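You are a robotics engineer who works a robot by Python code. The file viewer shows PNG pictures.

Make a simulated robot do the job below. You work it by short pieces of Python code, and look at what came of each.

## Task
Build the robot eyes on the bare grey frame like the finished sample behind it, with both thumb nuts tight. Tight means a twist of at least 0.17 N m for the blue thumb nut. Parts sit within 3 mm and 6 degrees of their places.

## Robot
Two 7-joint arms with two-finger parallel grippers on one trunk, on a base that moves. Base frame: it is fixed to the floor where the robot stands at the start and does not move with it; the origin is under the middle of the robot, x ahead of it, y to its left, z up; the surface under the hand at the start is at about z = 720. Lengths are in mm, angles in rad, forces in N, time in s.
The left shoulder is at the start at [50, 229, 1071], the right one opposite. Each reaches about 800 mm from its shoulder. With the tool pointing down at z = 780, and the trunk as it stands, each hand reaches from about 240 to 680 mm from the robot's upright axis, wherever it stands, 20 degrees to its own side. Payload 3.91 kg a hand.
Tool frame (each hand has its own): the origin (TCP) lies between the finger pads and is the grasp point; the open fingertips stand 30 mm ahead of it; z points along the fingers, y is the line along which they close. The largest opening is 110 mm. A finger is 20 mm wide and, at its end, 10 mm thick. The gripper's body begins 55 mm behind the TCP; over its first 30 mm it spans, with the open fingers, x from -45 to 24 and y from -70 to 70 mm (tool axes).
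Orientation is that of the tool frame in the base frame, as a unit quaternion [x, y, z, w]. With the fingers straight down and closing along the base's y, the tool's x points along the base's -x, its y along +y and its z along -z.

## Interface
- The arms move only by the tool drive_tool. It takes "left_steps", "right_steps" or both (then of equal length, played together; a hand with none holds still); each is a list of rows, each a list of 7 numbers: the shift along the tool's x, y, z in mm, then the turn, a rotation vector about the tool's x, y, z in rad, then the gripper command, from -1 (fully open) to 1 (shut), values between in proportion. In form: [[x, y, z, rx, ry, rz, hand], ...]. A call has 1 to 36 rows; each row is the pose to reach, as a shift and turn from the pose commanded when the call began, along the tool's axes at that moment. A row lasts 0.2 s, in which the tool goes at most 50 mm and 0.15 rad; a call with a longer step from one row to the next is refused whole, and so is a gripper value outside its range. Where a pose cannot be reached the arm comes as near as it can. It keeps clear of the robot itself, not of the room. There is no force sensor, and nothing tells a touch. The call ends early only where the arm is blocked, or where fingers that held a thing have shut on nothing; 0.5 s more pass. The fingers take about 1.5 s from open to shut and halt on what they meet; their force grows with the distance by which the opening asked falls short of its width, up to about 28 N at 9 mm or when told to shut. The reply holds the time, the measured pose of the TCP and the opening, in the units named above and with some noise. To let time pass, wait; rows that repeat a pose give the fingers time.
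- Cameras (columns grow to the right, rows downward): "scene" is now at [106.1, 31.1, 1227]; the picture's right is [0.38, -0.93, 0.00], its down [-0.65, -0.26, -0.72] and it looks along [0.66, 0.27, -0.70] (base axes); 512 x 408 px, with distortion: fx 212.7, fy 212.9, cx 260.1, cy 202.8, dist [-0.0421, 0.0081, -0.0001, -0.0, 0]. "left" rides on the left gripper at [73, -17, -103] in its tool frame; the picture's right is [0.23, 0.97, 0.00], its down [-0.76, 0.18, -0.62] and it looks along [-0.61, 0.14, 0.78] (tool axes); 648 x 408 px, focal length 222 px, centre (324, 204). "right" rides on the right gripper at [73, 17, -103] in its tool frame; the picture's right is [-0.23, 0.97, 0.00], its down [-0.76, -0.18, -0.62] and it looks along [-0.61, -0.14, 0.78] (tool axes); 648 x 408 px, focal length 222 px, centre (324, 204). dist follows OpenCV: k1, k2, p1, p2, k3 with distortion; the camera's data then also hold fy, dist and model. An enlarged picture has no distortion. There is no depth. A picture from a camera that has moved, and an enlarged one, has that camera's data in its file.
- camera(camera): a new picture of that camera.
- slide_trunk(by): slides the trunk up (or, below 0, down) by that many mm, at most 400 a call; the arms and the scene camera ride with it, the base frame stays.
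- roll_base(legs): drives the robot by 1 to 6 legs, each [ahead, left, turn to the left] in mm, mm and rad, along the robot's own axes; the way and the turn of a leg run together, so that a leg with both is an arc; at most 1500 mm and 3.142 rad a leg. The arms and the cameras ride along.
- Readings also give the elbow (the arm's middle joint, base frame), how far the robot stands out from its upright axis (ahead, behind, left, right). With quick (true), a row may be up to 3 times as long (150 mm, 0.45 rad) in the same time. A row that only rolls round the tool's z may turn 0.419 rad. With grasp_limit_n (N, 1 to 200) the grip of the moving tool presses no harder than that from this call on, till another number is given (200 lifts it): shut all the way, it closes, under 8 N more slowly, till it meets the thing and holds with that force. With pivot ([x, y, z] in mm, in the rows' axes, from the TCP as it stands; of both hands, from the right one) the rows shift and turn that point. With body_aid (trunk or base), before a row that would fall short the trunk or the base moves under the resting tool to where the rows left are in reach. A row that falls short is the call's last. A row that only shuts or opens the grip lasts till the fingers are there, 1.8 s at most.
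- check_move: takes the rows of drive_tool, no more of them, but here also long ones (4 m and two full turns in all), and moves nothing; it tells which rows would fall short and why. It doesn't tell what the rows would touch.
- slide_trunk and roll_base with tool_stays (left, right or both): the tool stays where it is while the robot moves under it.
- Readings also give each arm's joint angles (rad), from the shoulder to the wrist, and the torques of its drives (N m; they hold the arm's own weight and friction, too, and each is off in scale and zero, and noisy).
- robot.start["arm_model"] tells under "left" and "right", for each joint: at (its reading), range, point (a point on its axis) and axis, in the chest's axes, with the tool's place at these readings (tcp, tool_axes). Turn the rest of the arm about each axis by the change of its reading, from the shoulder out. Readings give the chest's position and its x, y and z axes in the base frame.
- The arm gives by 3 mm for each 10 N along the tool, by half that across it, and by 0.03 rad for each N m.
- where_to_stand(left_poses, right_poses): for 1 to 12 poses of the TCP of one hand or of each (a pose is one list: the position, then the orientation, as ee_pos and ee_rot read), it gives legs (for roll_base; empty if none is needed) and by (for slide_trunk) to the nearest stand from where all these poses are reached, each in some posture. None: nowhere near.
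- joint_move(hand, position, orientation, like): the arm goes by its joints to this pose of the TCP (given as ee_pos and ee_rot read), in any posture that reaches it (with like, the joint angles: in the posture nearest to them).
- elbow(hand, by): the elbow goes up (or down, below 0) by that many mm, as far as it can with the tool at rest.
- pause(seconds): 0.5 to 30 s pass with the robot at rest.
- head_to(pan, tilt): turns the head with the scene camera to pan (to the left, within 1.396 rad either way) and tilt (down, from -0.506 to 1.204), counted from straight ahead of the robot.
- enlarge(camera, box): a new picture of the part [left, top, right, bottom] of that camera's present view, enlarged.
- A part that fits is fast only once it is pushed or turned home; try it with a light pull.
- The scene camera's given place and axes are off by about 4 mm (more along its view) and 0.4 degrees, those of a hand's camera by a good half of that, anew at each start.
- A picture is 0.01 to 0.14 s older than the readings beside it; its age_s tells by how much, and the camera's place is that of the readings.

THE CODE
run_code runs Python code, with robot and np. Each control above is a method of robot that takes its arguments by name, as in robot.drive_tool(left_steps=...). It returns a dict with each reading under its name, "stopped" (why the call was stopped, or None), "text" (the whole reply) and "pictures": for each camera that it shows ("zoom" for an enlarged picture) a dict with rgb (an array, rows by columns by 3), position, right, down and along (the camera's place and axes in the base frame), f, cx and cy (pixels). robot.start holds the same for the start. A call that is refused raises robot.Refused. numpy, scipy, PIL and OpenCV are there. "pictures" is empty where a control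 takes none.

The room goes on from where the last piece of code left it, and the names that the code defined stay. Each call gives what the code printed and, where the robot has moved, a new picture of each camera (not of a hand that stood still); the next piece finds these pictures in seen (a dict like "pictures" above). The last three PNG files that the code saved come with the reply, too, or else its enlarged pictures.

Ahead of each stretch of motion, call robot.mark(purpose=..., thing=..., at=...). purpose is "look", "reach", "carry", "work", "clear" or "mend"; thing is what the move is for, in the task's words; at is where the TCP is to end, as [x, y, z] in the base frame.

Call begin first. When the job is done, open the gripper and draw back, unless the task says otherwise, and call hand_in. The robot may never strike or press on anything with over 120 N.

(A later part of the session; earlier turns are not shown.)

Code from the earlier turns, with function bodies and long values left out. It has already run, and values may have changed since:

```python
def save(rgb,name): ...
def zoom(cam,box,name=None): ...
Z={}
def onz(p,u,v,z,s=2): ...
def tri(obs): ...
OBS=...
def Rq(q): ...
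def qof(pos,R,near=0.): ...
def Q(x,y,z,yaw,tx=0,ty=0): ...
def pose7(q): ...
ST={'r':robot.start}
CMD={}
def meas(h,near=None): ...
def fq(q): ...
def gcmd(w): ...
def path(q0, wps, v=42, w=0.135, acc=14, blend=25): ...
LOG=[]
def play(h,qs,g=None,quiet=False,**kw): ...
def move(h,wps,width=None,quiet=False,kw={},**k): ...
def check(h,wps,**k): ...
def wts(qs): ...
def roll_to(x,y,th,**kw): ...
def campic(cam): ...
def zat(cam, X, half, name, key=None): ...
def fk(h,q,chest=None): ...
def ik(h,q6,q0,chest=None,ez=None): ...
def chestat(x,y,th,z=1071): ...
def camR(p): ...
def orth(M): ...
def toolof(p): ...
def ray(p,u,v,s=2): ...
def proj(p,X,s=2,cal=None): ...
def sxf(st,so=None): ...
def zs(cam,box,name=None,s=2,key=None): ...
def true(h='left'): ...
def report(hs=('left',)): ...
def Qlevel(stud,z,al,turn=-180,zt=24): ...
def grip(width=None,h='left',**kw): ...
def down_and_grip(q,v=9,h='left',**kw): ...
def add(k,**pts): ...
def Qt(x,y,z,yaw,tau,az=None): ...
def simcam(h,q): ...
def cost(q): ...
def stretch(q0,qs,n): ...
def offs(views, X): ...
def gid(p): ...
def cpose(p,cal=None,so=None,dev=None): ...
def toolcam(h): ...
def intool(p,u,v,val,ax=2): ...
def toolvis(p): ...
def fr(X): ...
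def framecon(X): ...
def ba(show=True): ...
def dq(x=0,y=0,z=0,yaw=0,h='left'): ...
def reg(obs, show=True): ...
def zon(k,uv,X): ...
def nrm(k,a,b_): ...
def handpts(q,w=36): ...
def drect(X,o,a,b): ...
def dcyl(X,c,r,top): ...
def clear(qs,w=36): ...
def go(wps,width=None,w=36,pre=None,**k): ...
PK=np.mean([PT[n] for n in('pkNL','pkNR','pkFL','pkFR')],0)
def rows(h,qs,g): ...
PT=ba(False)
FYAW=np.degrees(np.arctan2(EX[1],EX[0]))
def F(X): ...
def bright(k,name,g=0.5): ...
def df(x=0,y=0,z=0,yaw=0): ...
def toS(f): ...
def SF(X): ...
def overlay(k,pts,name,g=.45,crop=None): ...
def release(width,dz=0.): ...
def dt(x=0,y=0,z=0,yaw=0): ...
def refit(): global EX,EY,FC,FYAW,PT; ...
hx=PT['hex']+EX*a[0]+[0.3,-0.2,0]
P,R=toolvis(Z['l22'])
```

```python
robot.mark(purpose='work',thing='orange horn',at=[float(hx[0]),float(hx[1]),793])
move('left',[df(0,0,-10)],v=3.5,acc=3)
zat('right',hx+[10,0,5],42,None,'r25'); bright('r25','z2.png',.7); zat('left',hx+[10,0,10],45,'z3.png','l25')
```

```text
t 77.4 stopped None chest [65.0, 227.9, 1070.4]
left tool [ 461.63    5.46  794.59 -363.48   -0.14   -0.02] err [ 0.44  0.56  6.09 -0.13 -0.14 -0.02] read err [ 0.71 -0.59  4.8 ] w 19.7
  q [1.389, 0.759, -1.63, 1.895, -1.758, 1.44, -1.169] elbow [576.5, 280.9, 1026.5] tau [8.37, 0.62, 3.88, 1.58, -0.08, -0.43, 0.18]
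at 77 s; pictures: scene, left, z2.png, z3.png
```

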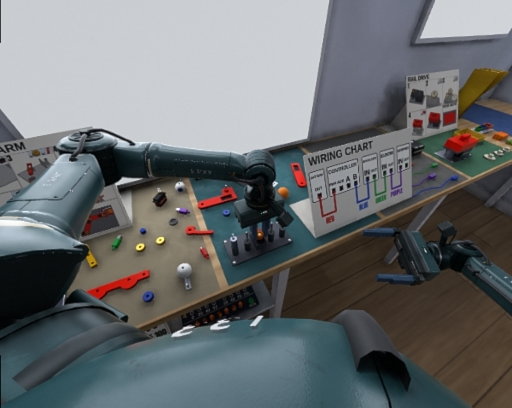

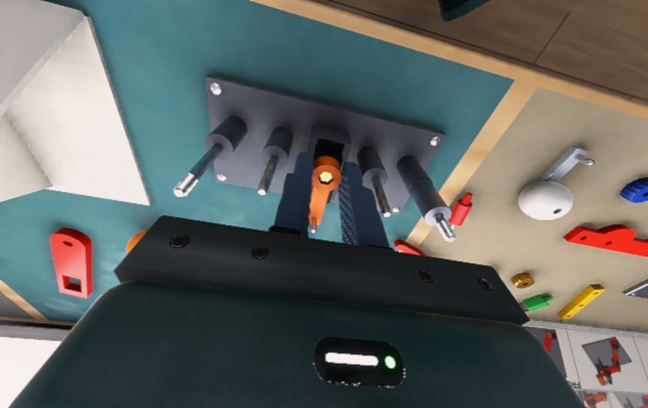

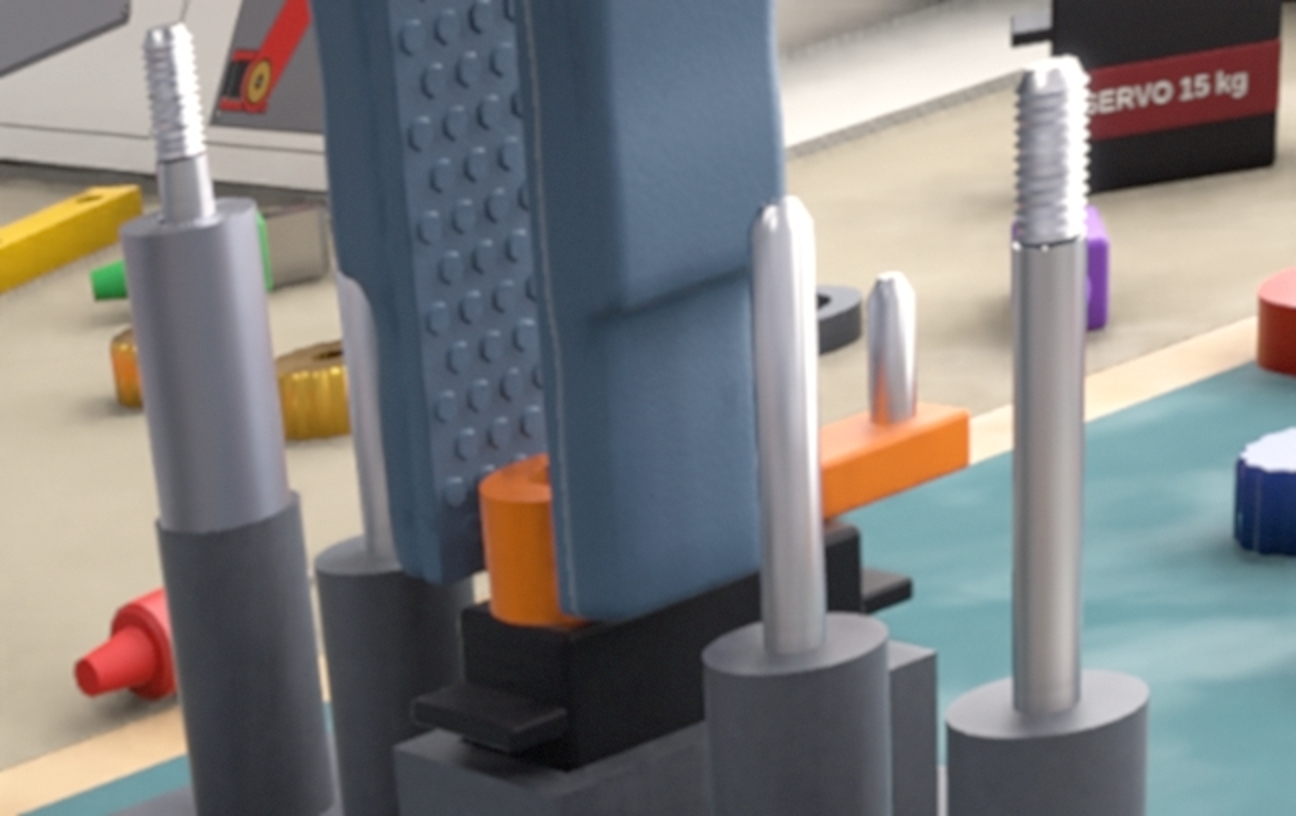

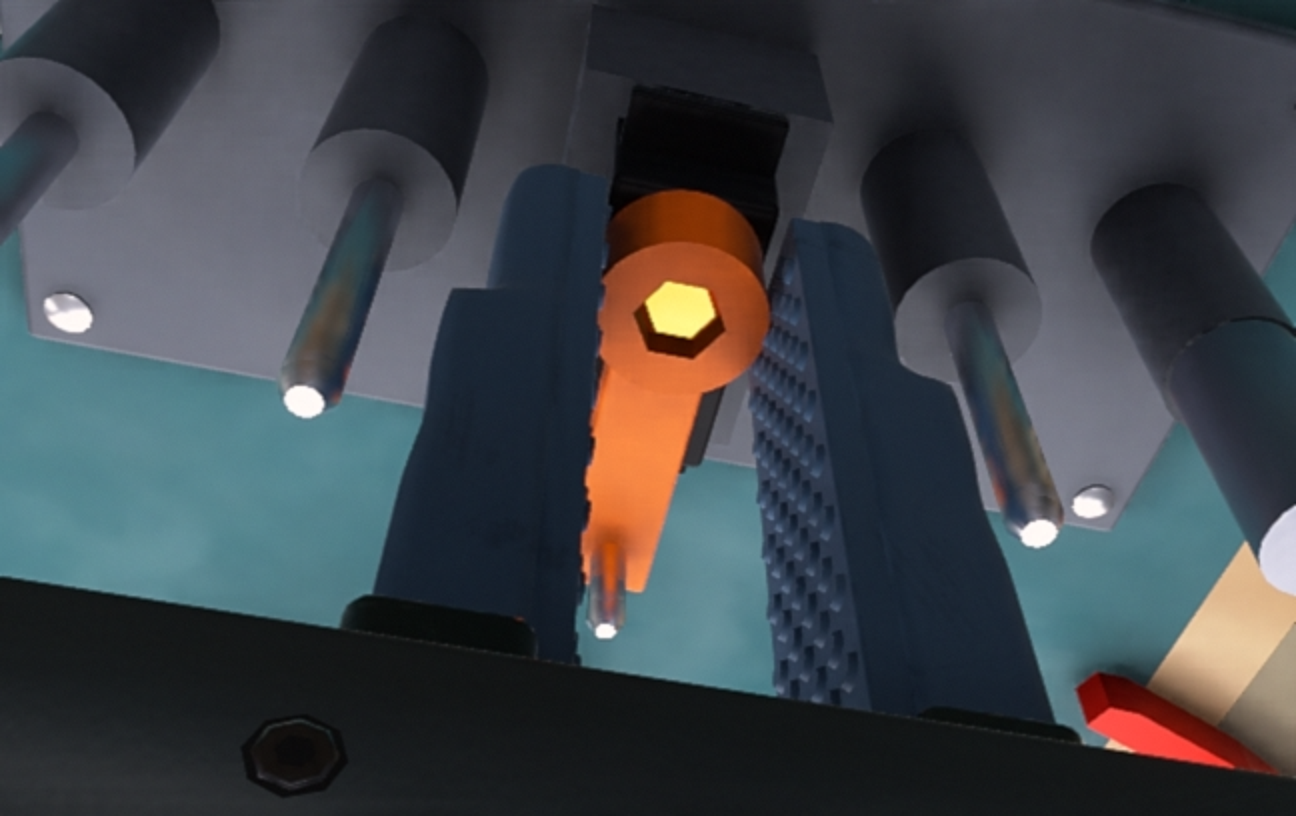

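```python
e1=PT['eye1']; ea=np.degrees(np.arctan2(*(PT['eye1pin']-e1)[1::-1])); print(e1,ea); Y1=ea-90-360
robot.mark(purpose='clear',thing='orange horn',at=[461,5,860]); release(28,4)
robot.mark(purpose='reach',thing='eye',at=[float(e1[0]),float(e1[1]),758])
go([dq(0,0,75),Q(e1[0]-3,e1[1]-45,862,Y1-15),Q(e1[0],e1[1],825,Y1),Q(e1[0],e1[1],790,Y1)],width=42,pre=6,v=[20,42,28,12],w=28,acc=10,blend=20)
zat('left',e1+[-8,0,-10],42,'z1.png','l26'); zat('right',e1+[-10,0,0],42,'z2.png','r26'); zat('scene',PK+[0,0,15],60,'z3.png','s26')
```

```text
[476.46 214.11 749.16] 175.967170598144
clear: poster 227 chart 97 studs 8 jig 258 sample 191 minz 760
21 every row is in reach
t 82.6 stopped None chest [65.5, 227.4, 1070.9]
left tool [ 475.88  215.29  790.34 -274.26   -0.27   -0.05] err [-0.57  1.17  0.34 -0.23 -0.27 -0.05] read err [0.44 0.99 1.  ] w 41.6
  q [1.269, 1.503, -1.663, 2.428, -1.89, 1.33, 0.199] elbow [536.0, 500.8, 1057.2] tau [4.59, 2.85, 4.17, 2.04, -0.07, -0.13, 0.1]
at 83 s; pictures: scene, left, z1.png, z2.png, z3.png
```

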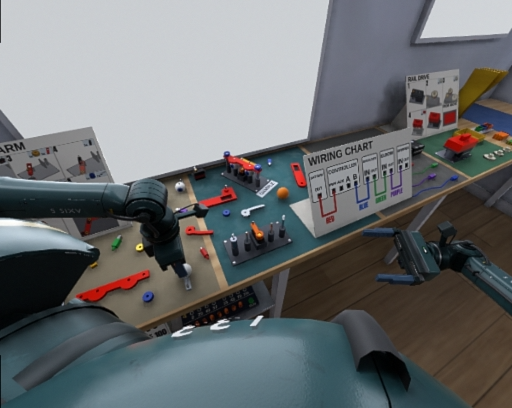

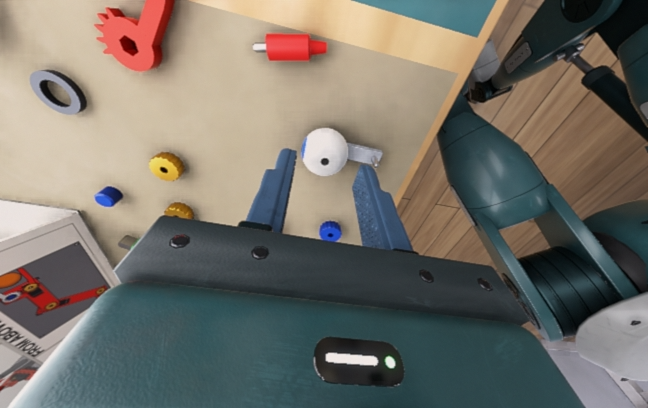

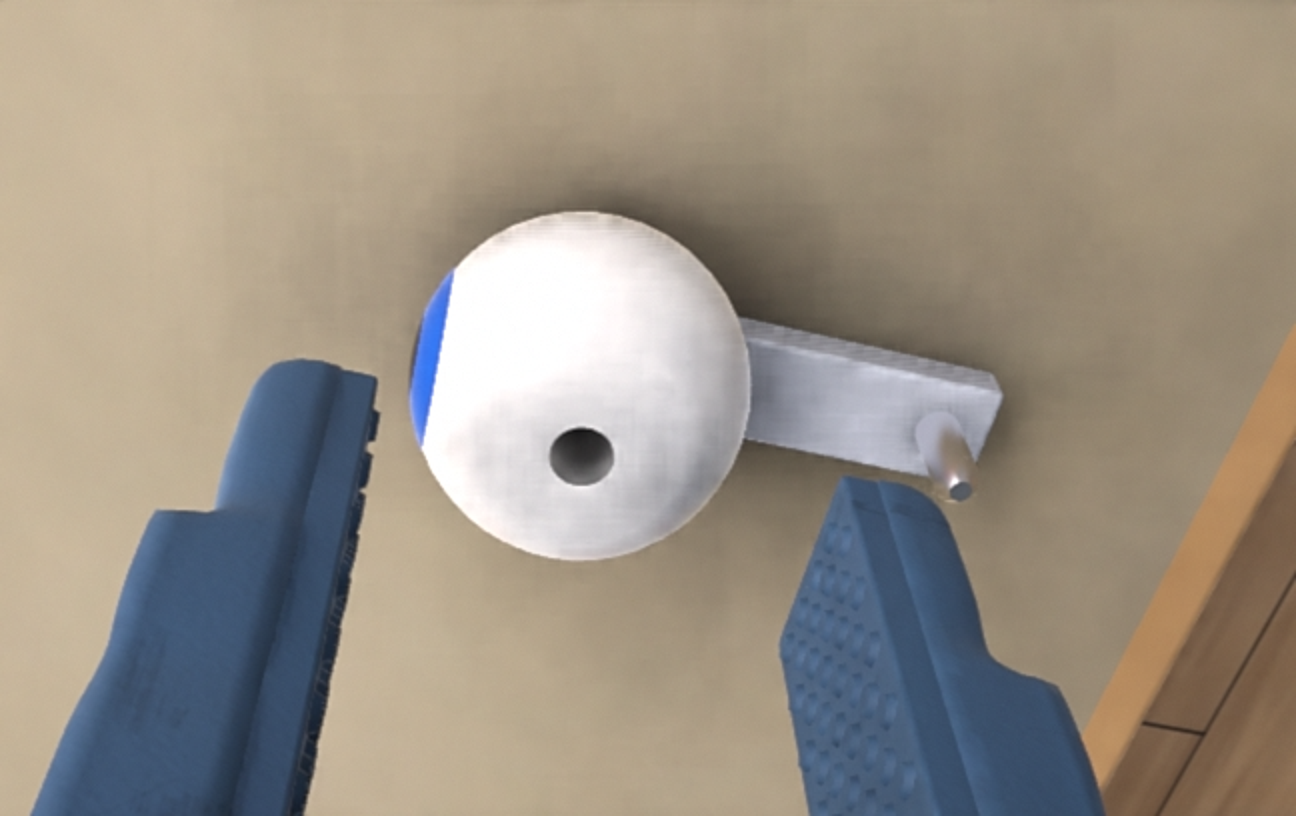

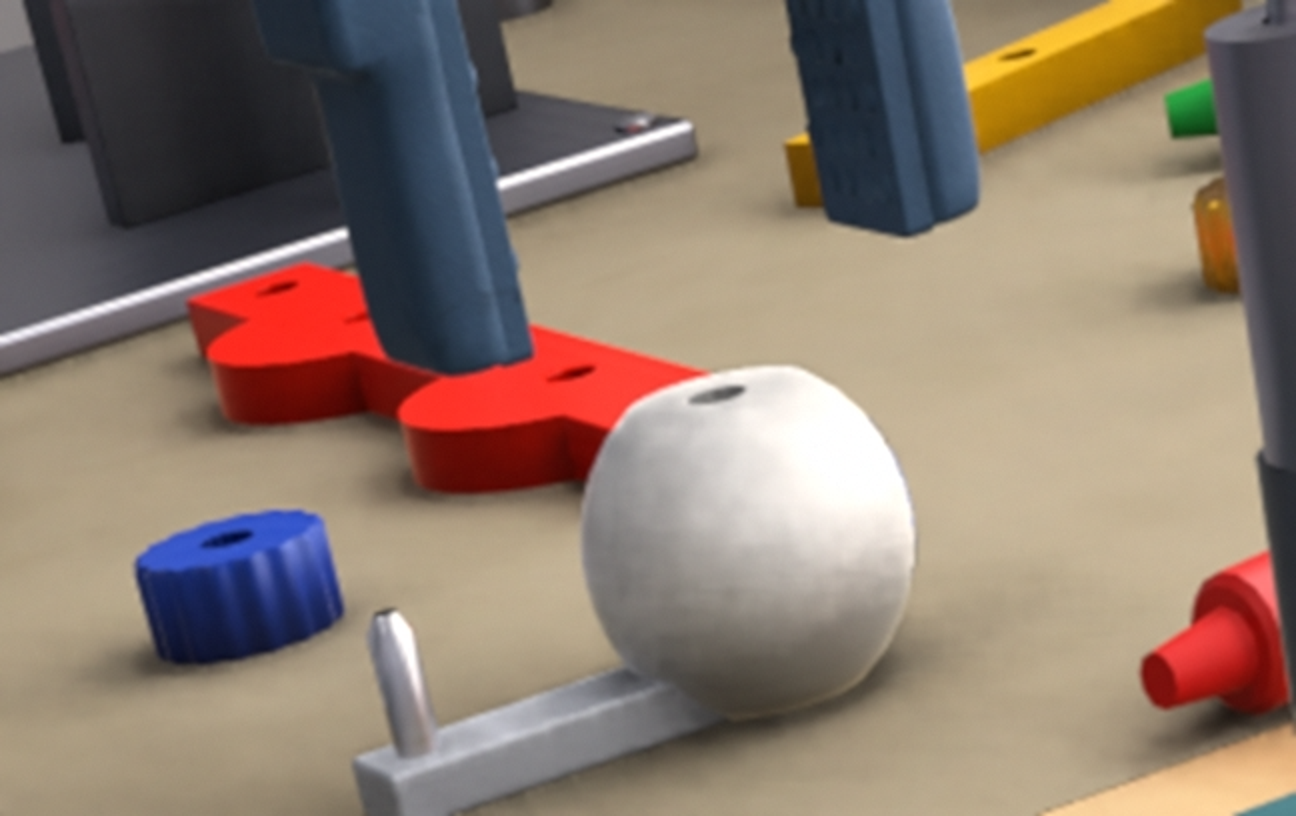

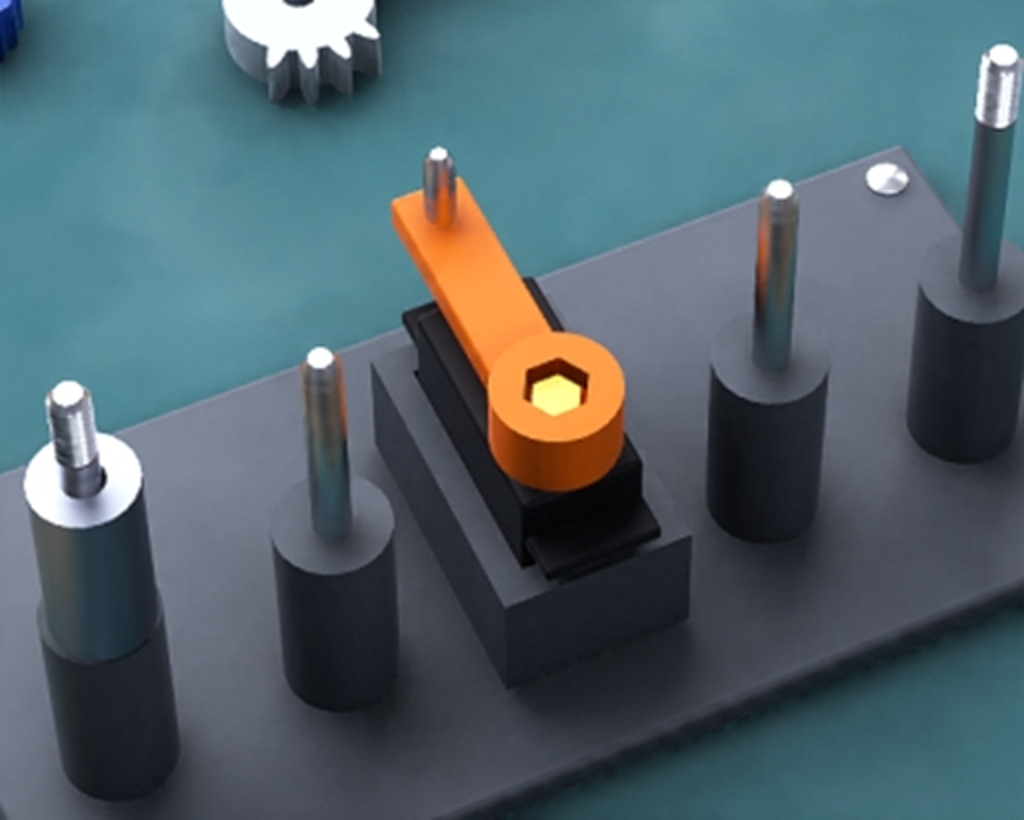

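```python
p=Z['l26']; a=intool(p,581.5,456.5,41.5); b=intool(p,960,490,52); c=intool(p,580,386,56.5)
print(a,b,c,'dia',np.linalg.norm(intool(p,409,386,56.5)-intool(p,751,386,56.5)),'hole',np.linalg.norm(intool(p,549,456,41.5)-intool(p,614,456,41.5)))
print('top',zon('r26',(717,395),e1),'centre',zon('r26',(748,542),e1),'pin',zon('r26',(386,611),PT['eye1pin']),'lever top',zon('r26',(415,752),PT['eye1pin']))
add('l26',eye1=(581.5,456.5),eye1pin=(960,490))
assert np.hypot(a[0],a[1])<3
robot.mark(purpose='reach',thing='eye',at=[float(e1[0]),float(e1[1]),758])
down_and_grip(dt(a[0]*.6,a[1]*.6,-33))
zat('left',e1+[-8,0,-10],36,'z1.png','l27'); zat('right',e1+[-10,0,0],42,'z2.png','r27')
```

```text
[-0.01 -0.89 41.5 ] [-0.13 41.35 52.  ] [ 0.37 -1.05 56.5 ] dia 36.46171707500018 hole 6.468045692112788
top 748.5942728405677 centre 733.8250693115783 pin 738.7401067464347 lever top 724.5167833913399
t 84.6 stopped None chest [65.5, 227.5, 1070.9]
left tool [ 477.64  215.43  757.05 -274.04   -0.27    0.04] err [ 0.65  1.35  0.05 -0.   -0.27  0.04] read err [1.31 1.22 0.9 ] w 34.6
  q [1.192, 1.464, -1.71, 2.372, -1.986, 1.248, 0.218] elbow [539.9, 489.8, 1049.4] tau [4.95, 3.35, 4.42, 2.43, 0.0, 0.0, 0.09]
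at 85 s; pictures: scene, left, z1.png, z2.png
```

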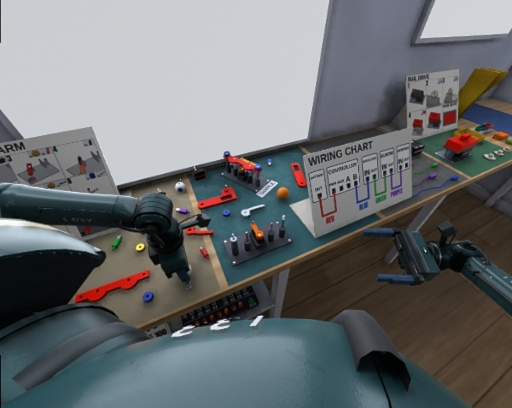

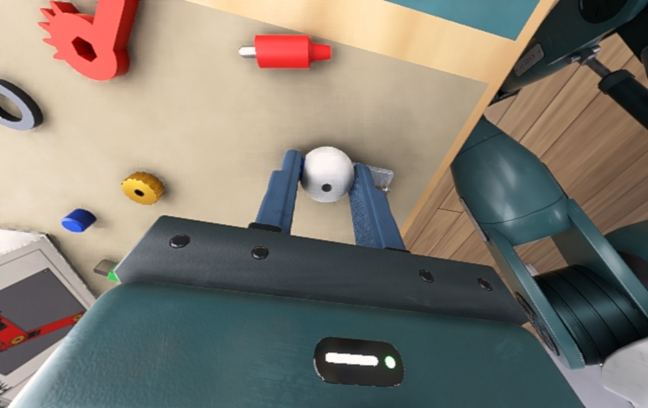

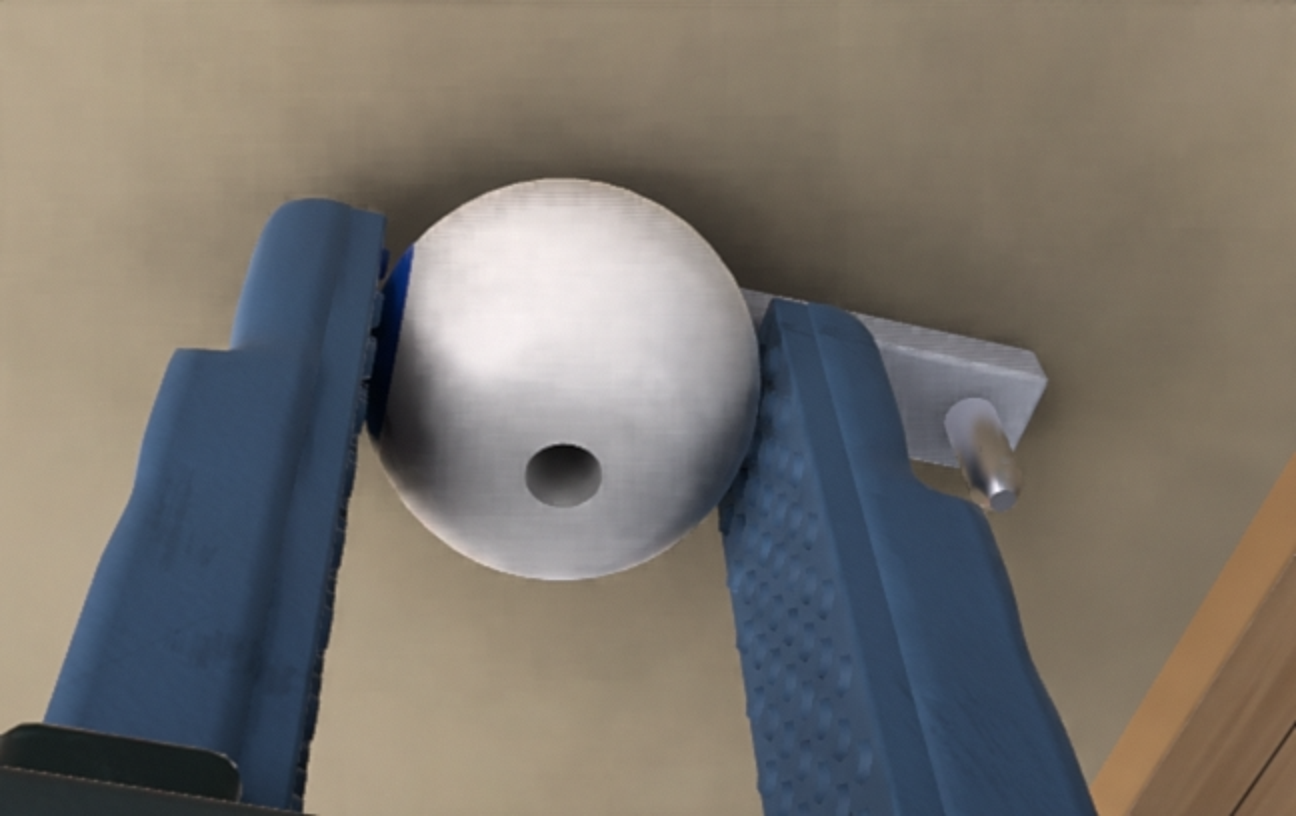

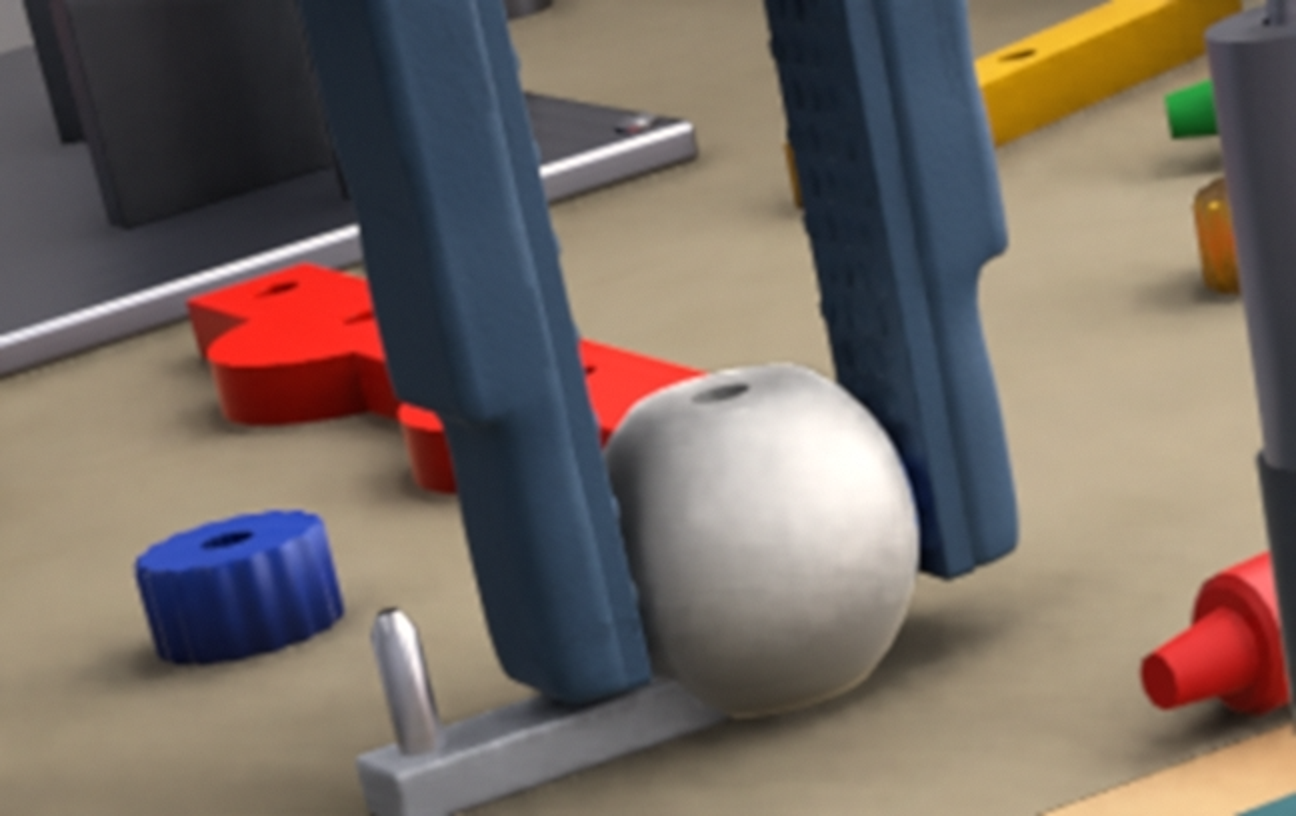

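```python
a=intool(Z['l27'],563.5,475,8.3); b=intool(Z['l27'],1002,500,18.6); print(a,b,np.degrees(np.arctan2(b[0]-a[0],b[1]-a[1])))
Y=FYAW-90-360; T=PT['pinR']; c=T-Rq(Q(0,0,0,Y))@[a[0],a[1],0]+[0.3,0,0]
robot.mark(purpose='carry',thing='eye',at=[float(c[0]),float(c[1]),799])
go([dq(0,0,35),Q(500,150,862,Y1-40),Q(c[0],c[1],866,Y),Q(c[0],c[1],842.5,Y)],v=[16,34,42,6],w=36,acc=9,blend=14)
zat('left',T+[5,10,5],52,'z1.png','l28'); zat('right',T+[10,0,8],40,'z2.png','r28'); zat('scene',T+[10,0,10],50,'z3.png','s28')
```

```text
[0.14 0.07 8.3 ] [-0.3  42.39 18.6 ] -0.6015167059972336
clear: poster 216 chart 85 studs 20 jig 253 sample 174 minz 735
32 every row is in reach
t 91.5 stopped None chest [65.5, 227.5, 1070.4]
left tool [ 461.11  -30.93  844.32 -453.25    0.07   -0.06] err [ 0.58  0.21  1.82  0.1   0.07 -0.06] read err [0.97 1.04 1.9 ] w 34.6
  q [1.501, 0.667, -1.597, 1.801, -1.642, 1.515, -2.752] elbow [574.5, 246.3, 1053.6] tau [11.91, 0.63, 6.23, 0.77, -0.08, -0.13, 0.1]
at 91 s; pictures: scene, left, z1.png, z2.png, z3.png
```

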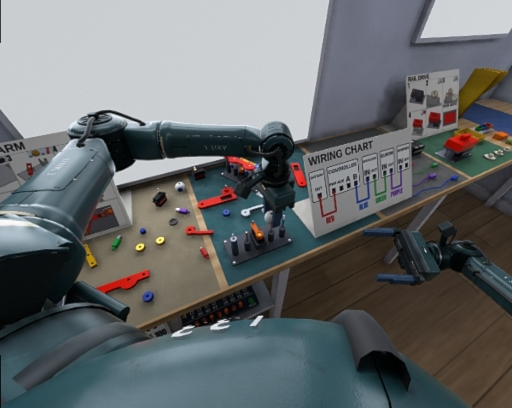

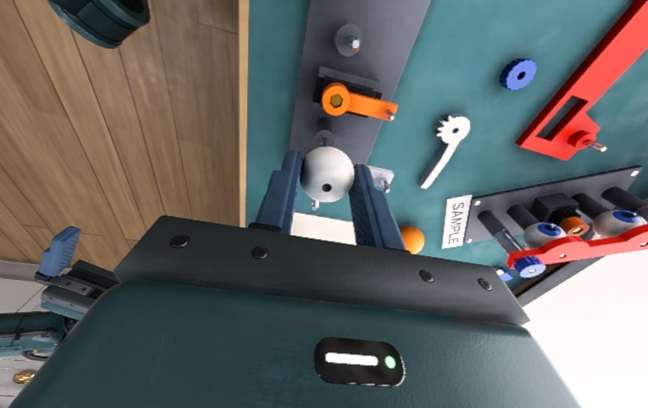

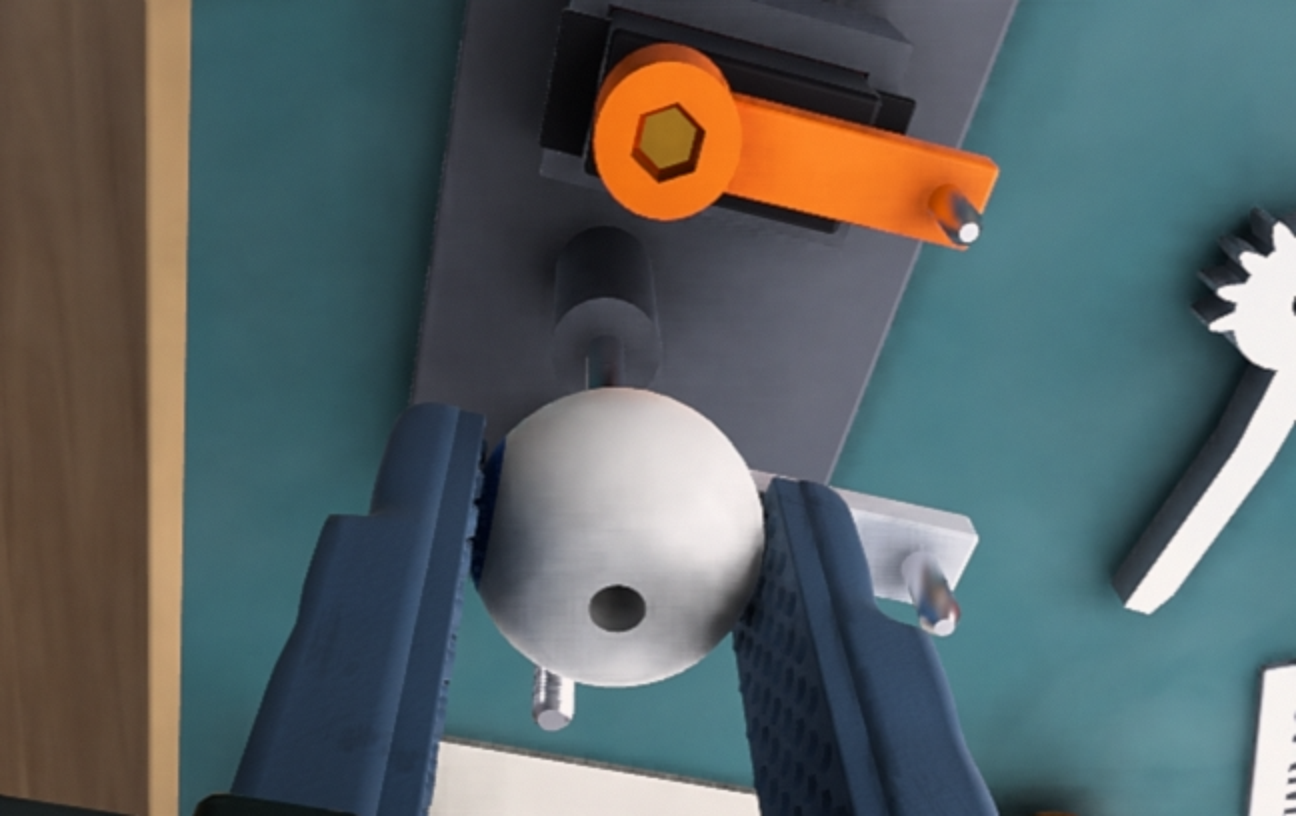

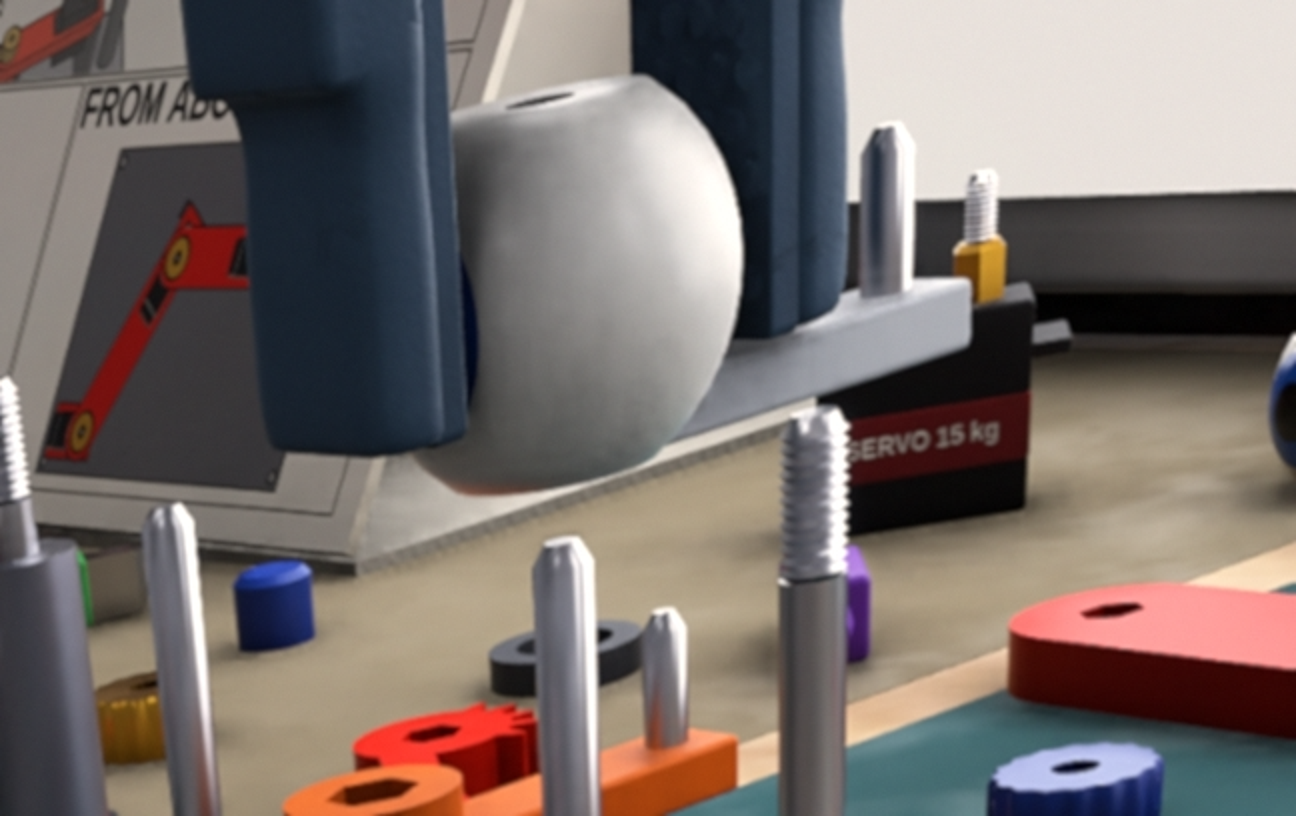

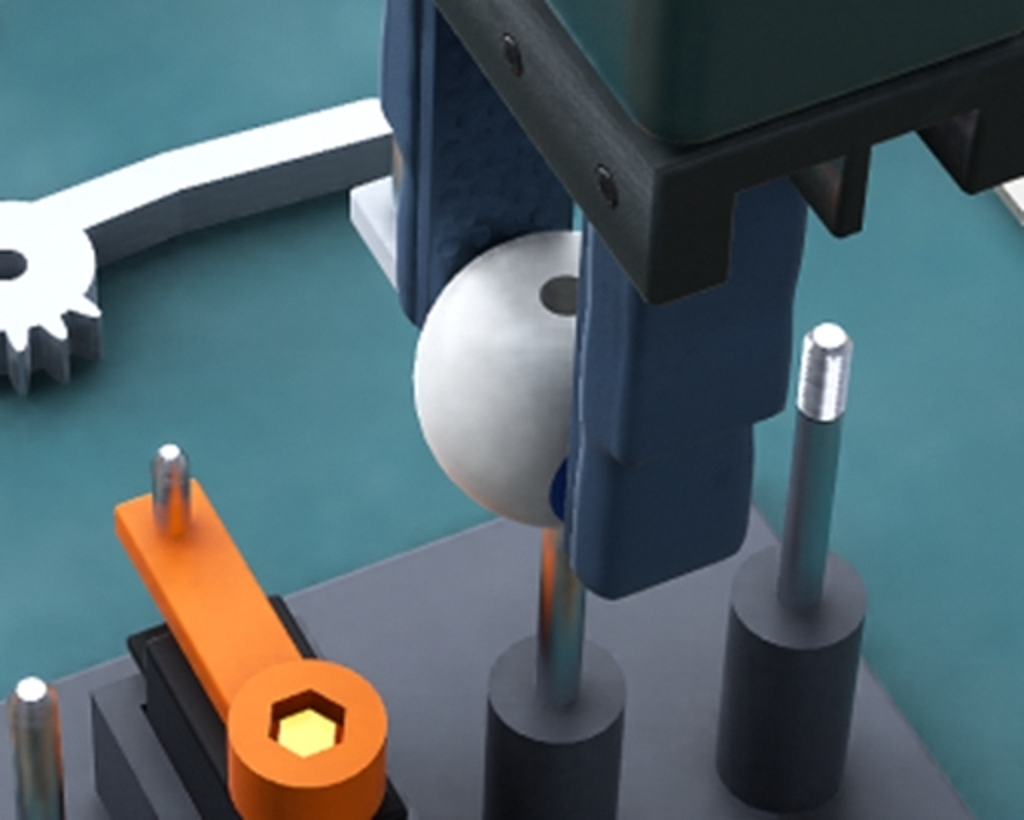

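```python
add('l28',studR=(552,720),hub=(668,142),hpin=(969,233),t28=(617,608.5),p28=(944,627))
add('r28',studR=(820,410),pinR=(563,540),pinL=(169,505),hub=(372,793),hpin=(665,609),t28=(539,99),p28=(891,123),nutR=(1075,767))
add('s28',studR=(828,335),pinL=(31,690),hub=(307,723),hpin=(169,453),t28=(566,296))
add('s26',studL=(68,393),pinL=(320,357),pinR=(780,189),studR=(1002,55),hub=(556,387),hpin=(439,154))
refit()
for n in('t28','p28','hub','hpin','pinR'): print(n,F(PT[n]),tri(OBS[n])[1][-4:])
P,R=toolvis(Z['l28']); print('tool-cmd',fq(qof(P,R,CMD['left'][3])-CMD['left']),R.T@(PT['t28']-P),R.T@(PT['p28']-P))
print('centre',intool(Z['l28'],617,537,23.3),intool(Z['l27'],563,379,23.3))
```

```text
left [-1.92 -0.87 -1.4  -1.5   2.28  2.34]
right [ 0.62  0.76 -0.87  1.63 -1.92  0.52]
scene [-2.58  0.72 -6.66 -2.19  0.2   1.21]
ft [ 9.65 55.66 29.93] stands [ 0.08  0.2   0.09 -0.16  0.55 -0.31] rms 0.5374889394323562
frame [462.45   4.9  812.19] -3.345876897744065
t28 [  0.24 -34.35 836.42] [0.08 0.11 0.03]
p28 [ 42.41 -34.73 826.39] [0.07 0.07]
hub [  0.1   -0.21 773.1 ] [0.08 0.11 0.14 0.02]
hpin [ 42.1   -0.09 781.33] [0.07 0.07 0.16 0.04]
pinR [  0.01 -35.99 800.15] [0.04 0.   0.2  0.03]
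tool-cmd [ 0.3   0.95  1.46  0.12  0.08 -0.07] [ 0.76 -0.19  7.55] [ 0.29 41.96 17.62]
centre [ 0.52  0.14 23.3 ] [ 0.52  0.14 23.3 ]
at 91 s; pictures: none, as the robot has not moved
```

```python
move('left',[df(-0.1,-1.1,-3),df(-0.1,-1.1,-10.5)],v=[3,3],acc=3,blend=1)
zat('left',T+[5,10,5],52,'z1.png','l29'); zat('right',T+[10,0,8],40,'z2.png','r29'); zat('scene',T+[10,0,10],50,'z3.png','s29')
```

```text
t 92.8 stopped None chest [65.5, 227.4, 1070.3]
left tool [ 460.74  -31.07  833.91 -453.26    0.16   -0.08] err [ 0.37  1.17  1.91  0.09  0.16 -0.08] read err [ 1.13 -0.07  1.6 ] w 34.6
  q [1.482, 0.66, -1.607, 1.791, -1.66, 1.499, -2.752] elbow [569.7, 248.5, 1048.1] tau [12.03, 1.36, 5.98, 1.01, -0.21, -0.09, 0.11]
at 93 s; pictures: scene, left, z1.png, z2.png, z3.png
```

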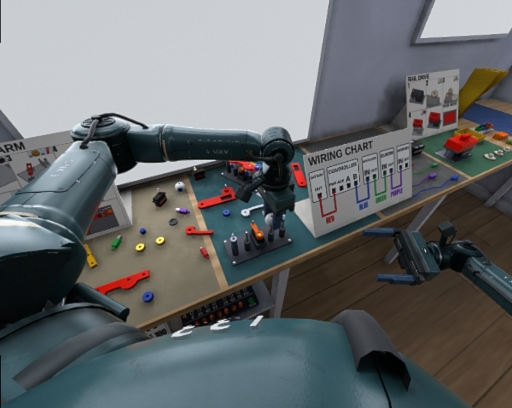

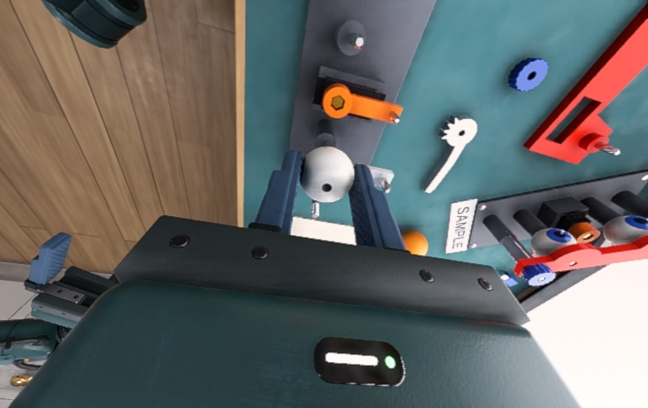

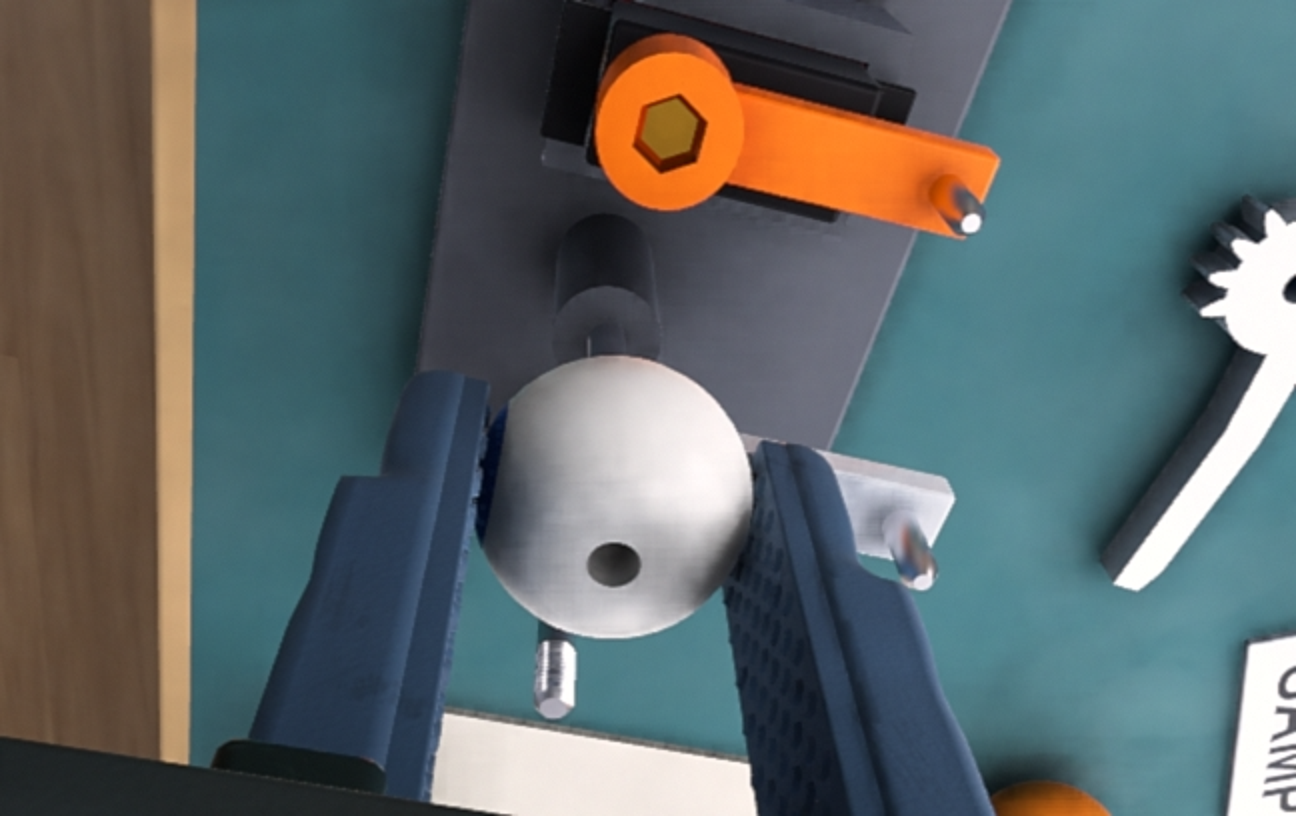

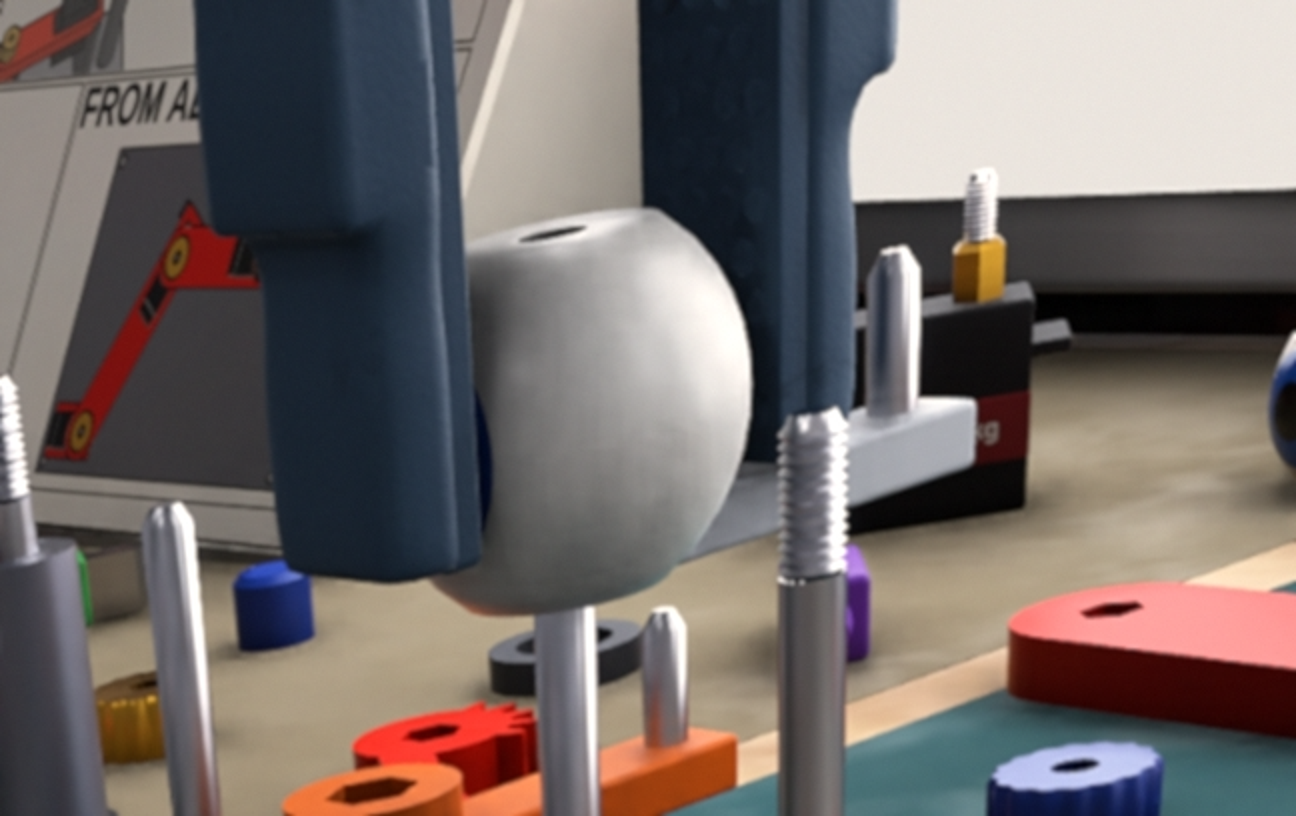

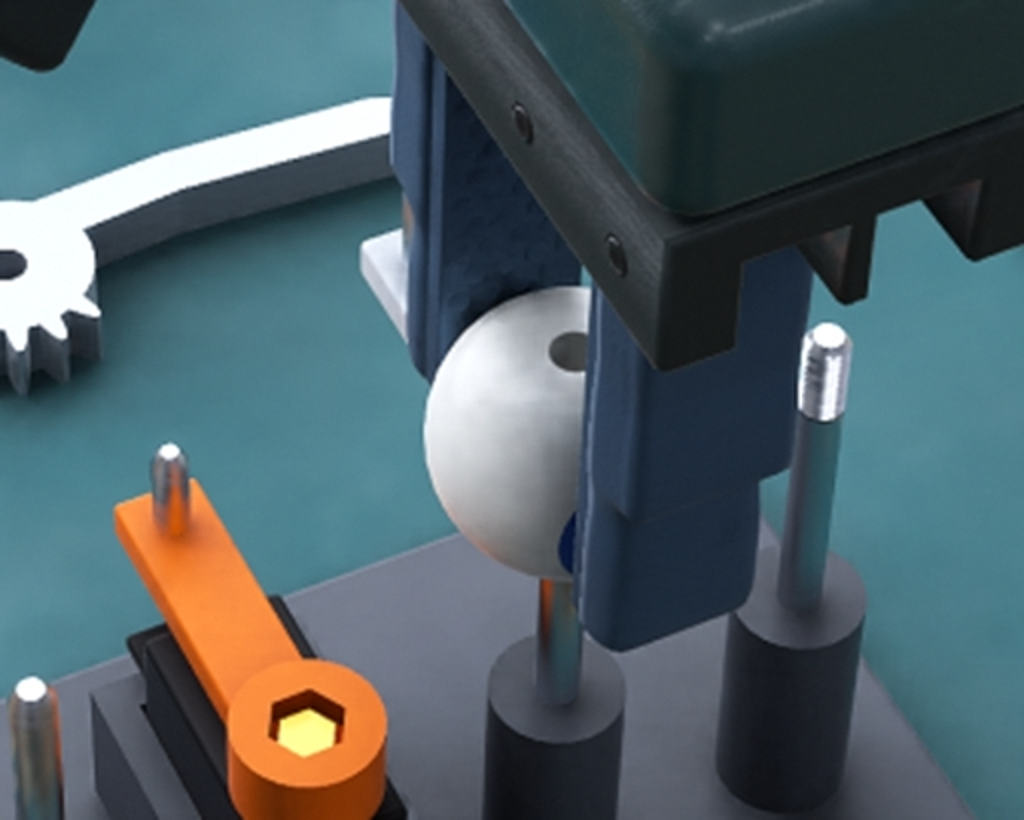

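```python
move('left',[df(0,-0.2,-35.8,0.4)],v=7,acc=4)
zat('left',T+[5,10,-10],52,'z1.png','l30'); zat('right',T+[10,0,-12],40,'z2.png','r30'); zat('scene',T+[10,0,-10],50,'z3.png','s30')
```

```text
t 94.4 stopped None chest [65.2, 227.7, 1070.5]
left tool [ 460.98  -32.17  798.48 -453.36    0.17   -0.  ] err [ 0.62  0.27  2.28 -0.41  0.17 -0.  ] read err [1.25 1.13 2.5 ] w 34.6
  q [1.422, 0.648, -1.639, 1.763, -1.719, 1.44, -2.761] elbow [572.6, 245.6, 1029.2] tau [11.19, 0.51, 5.26, 0.71, -0.61, -0.36, 0.03]
at 94 s; pictures: scene, left, z1.png, z2.png, z3.png
```

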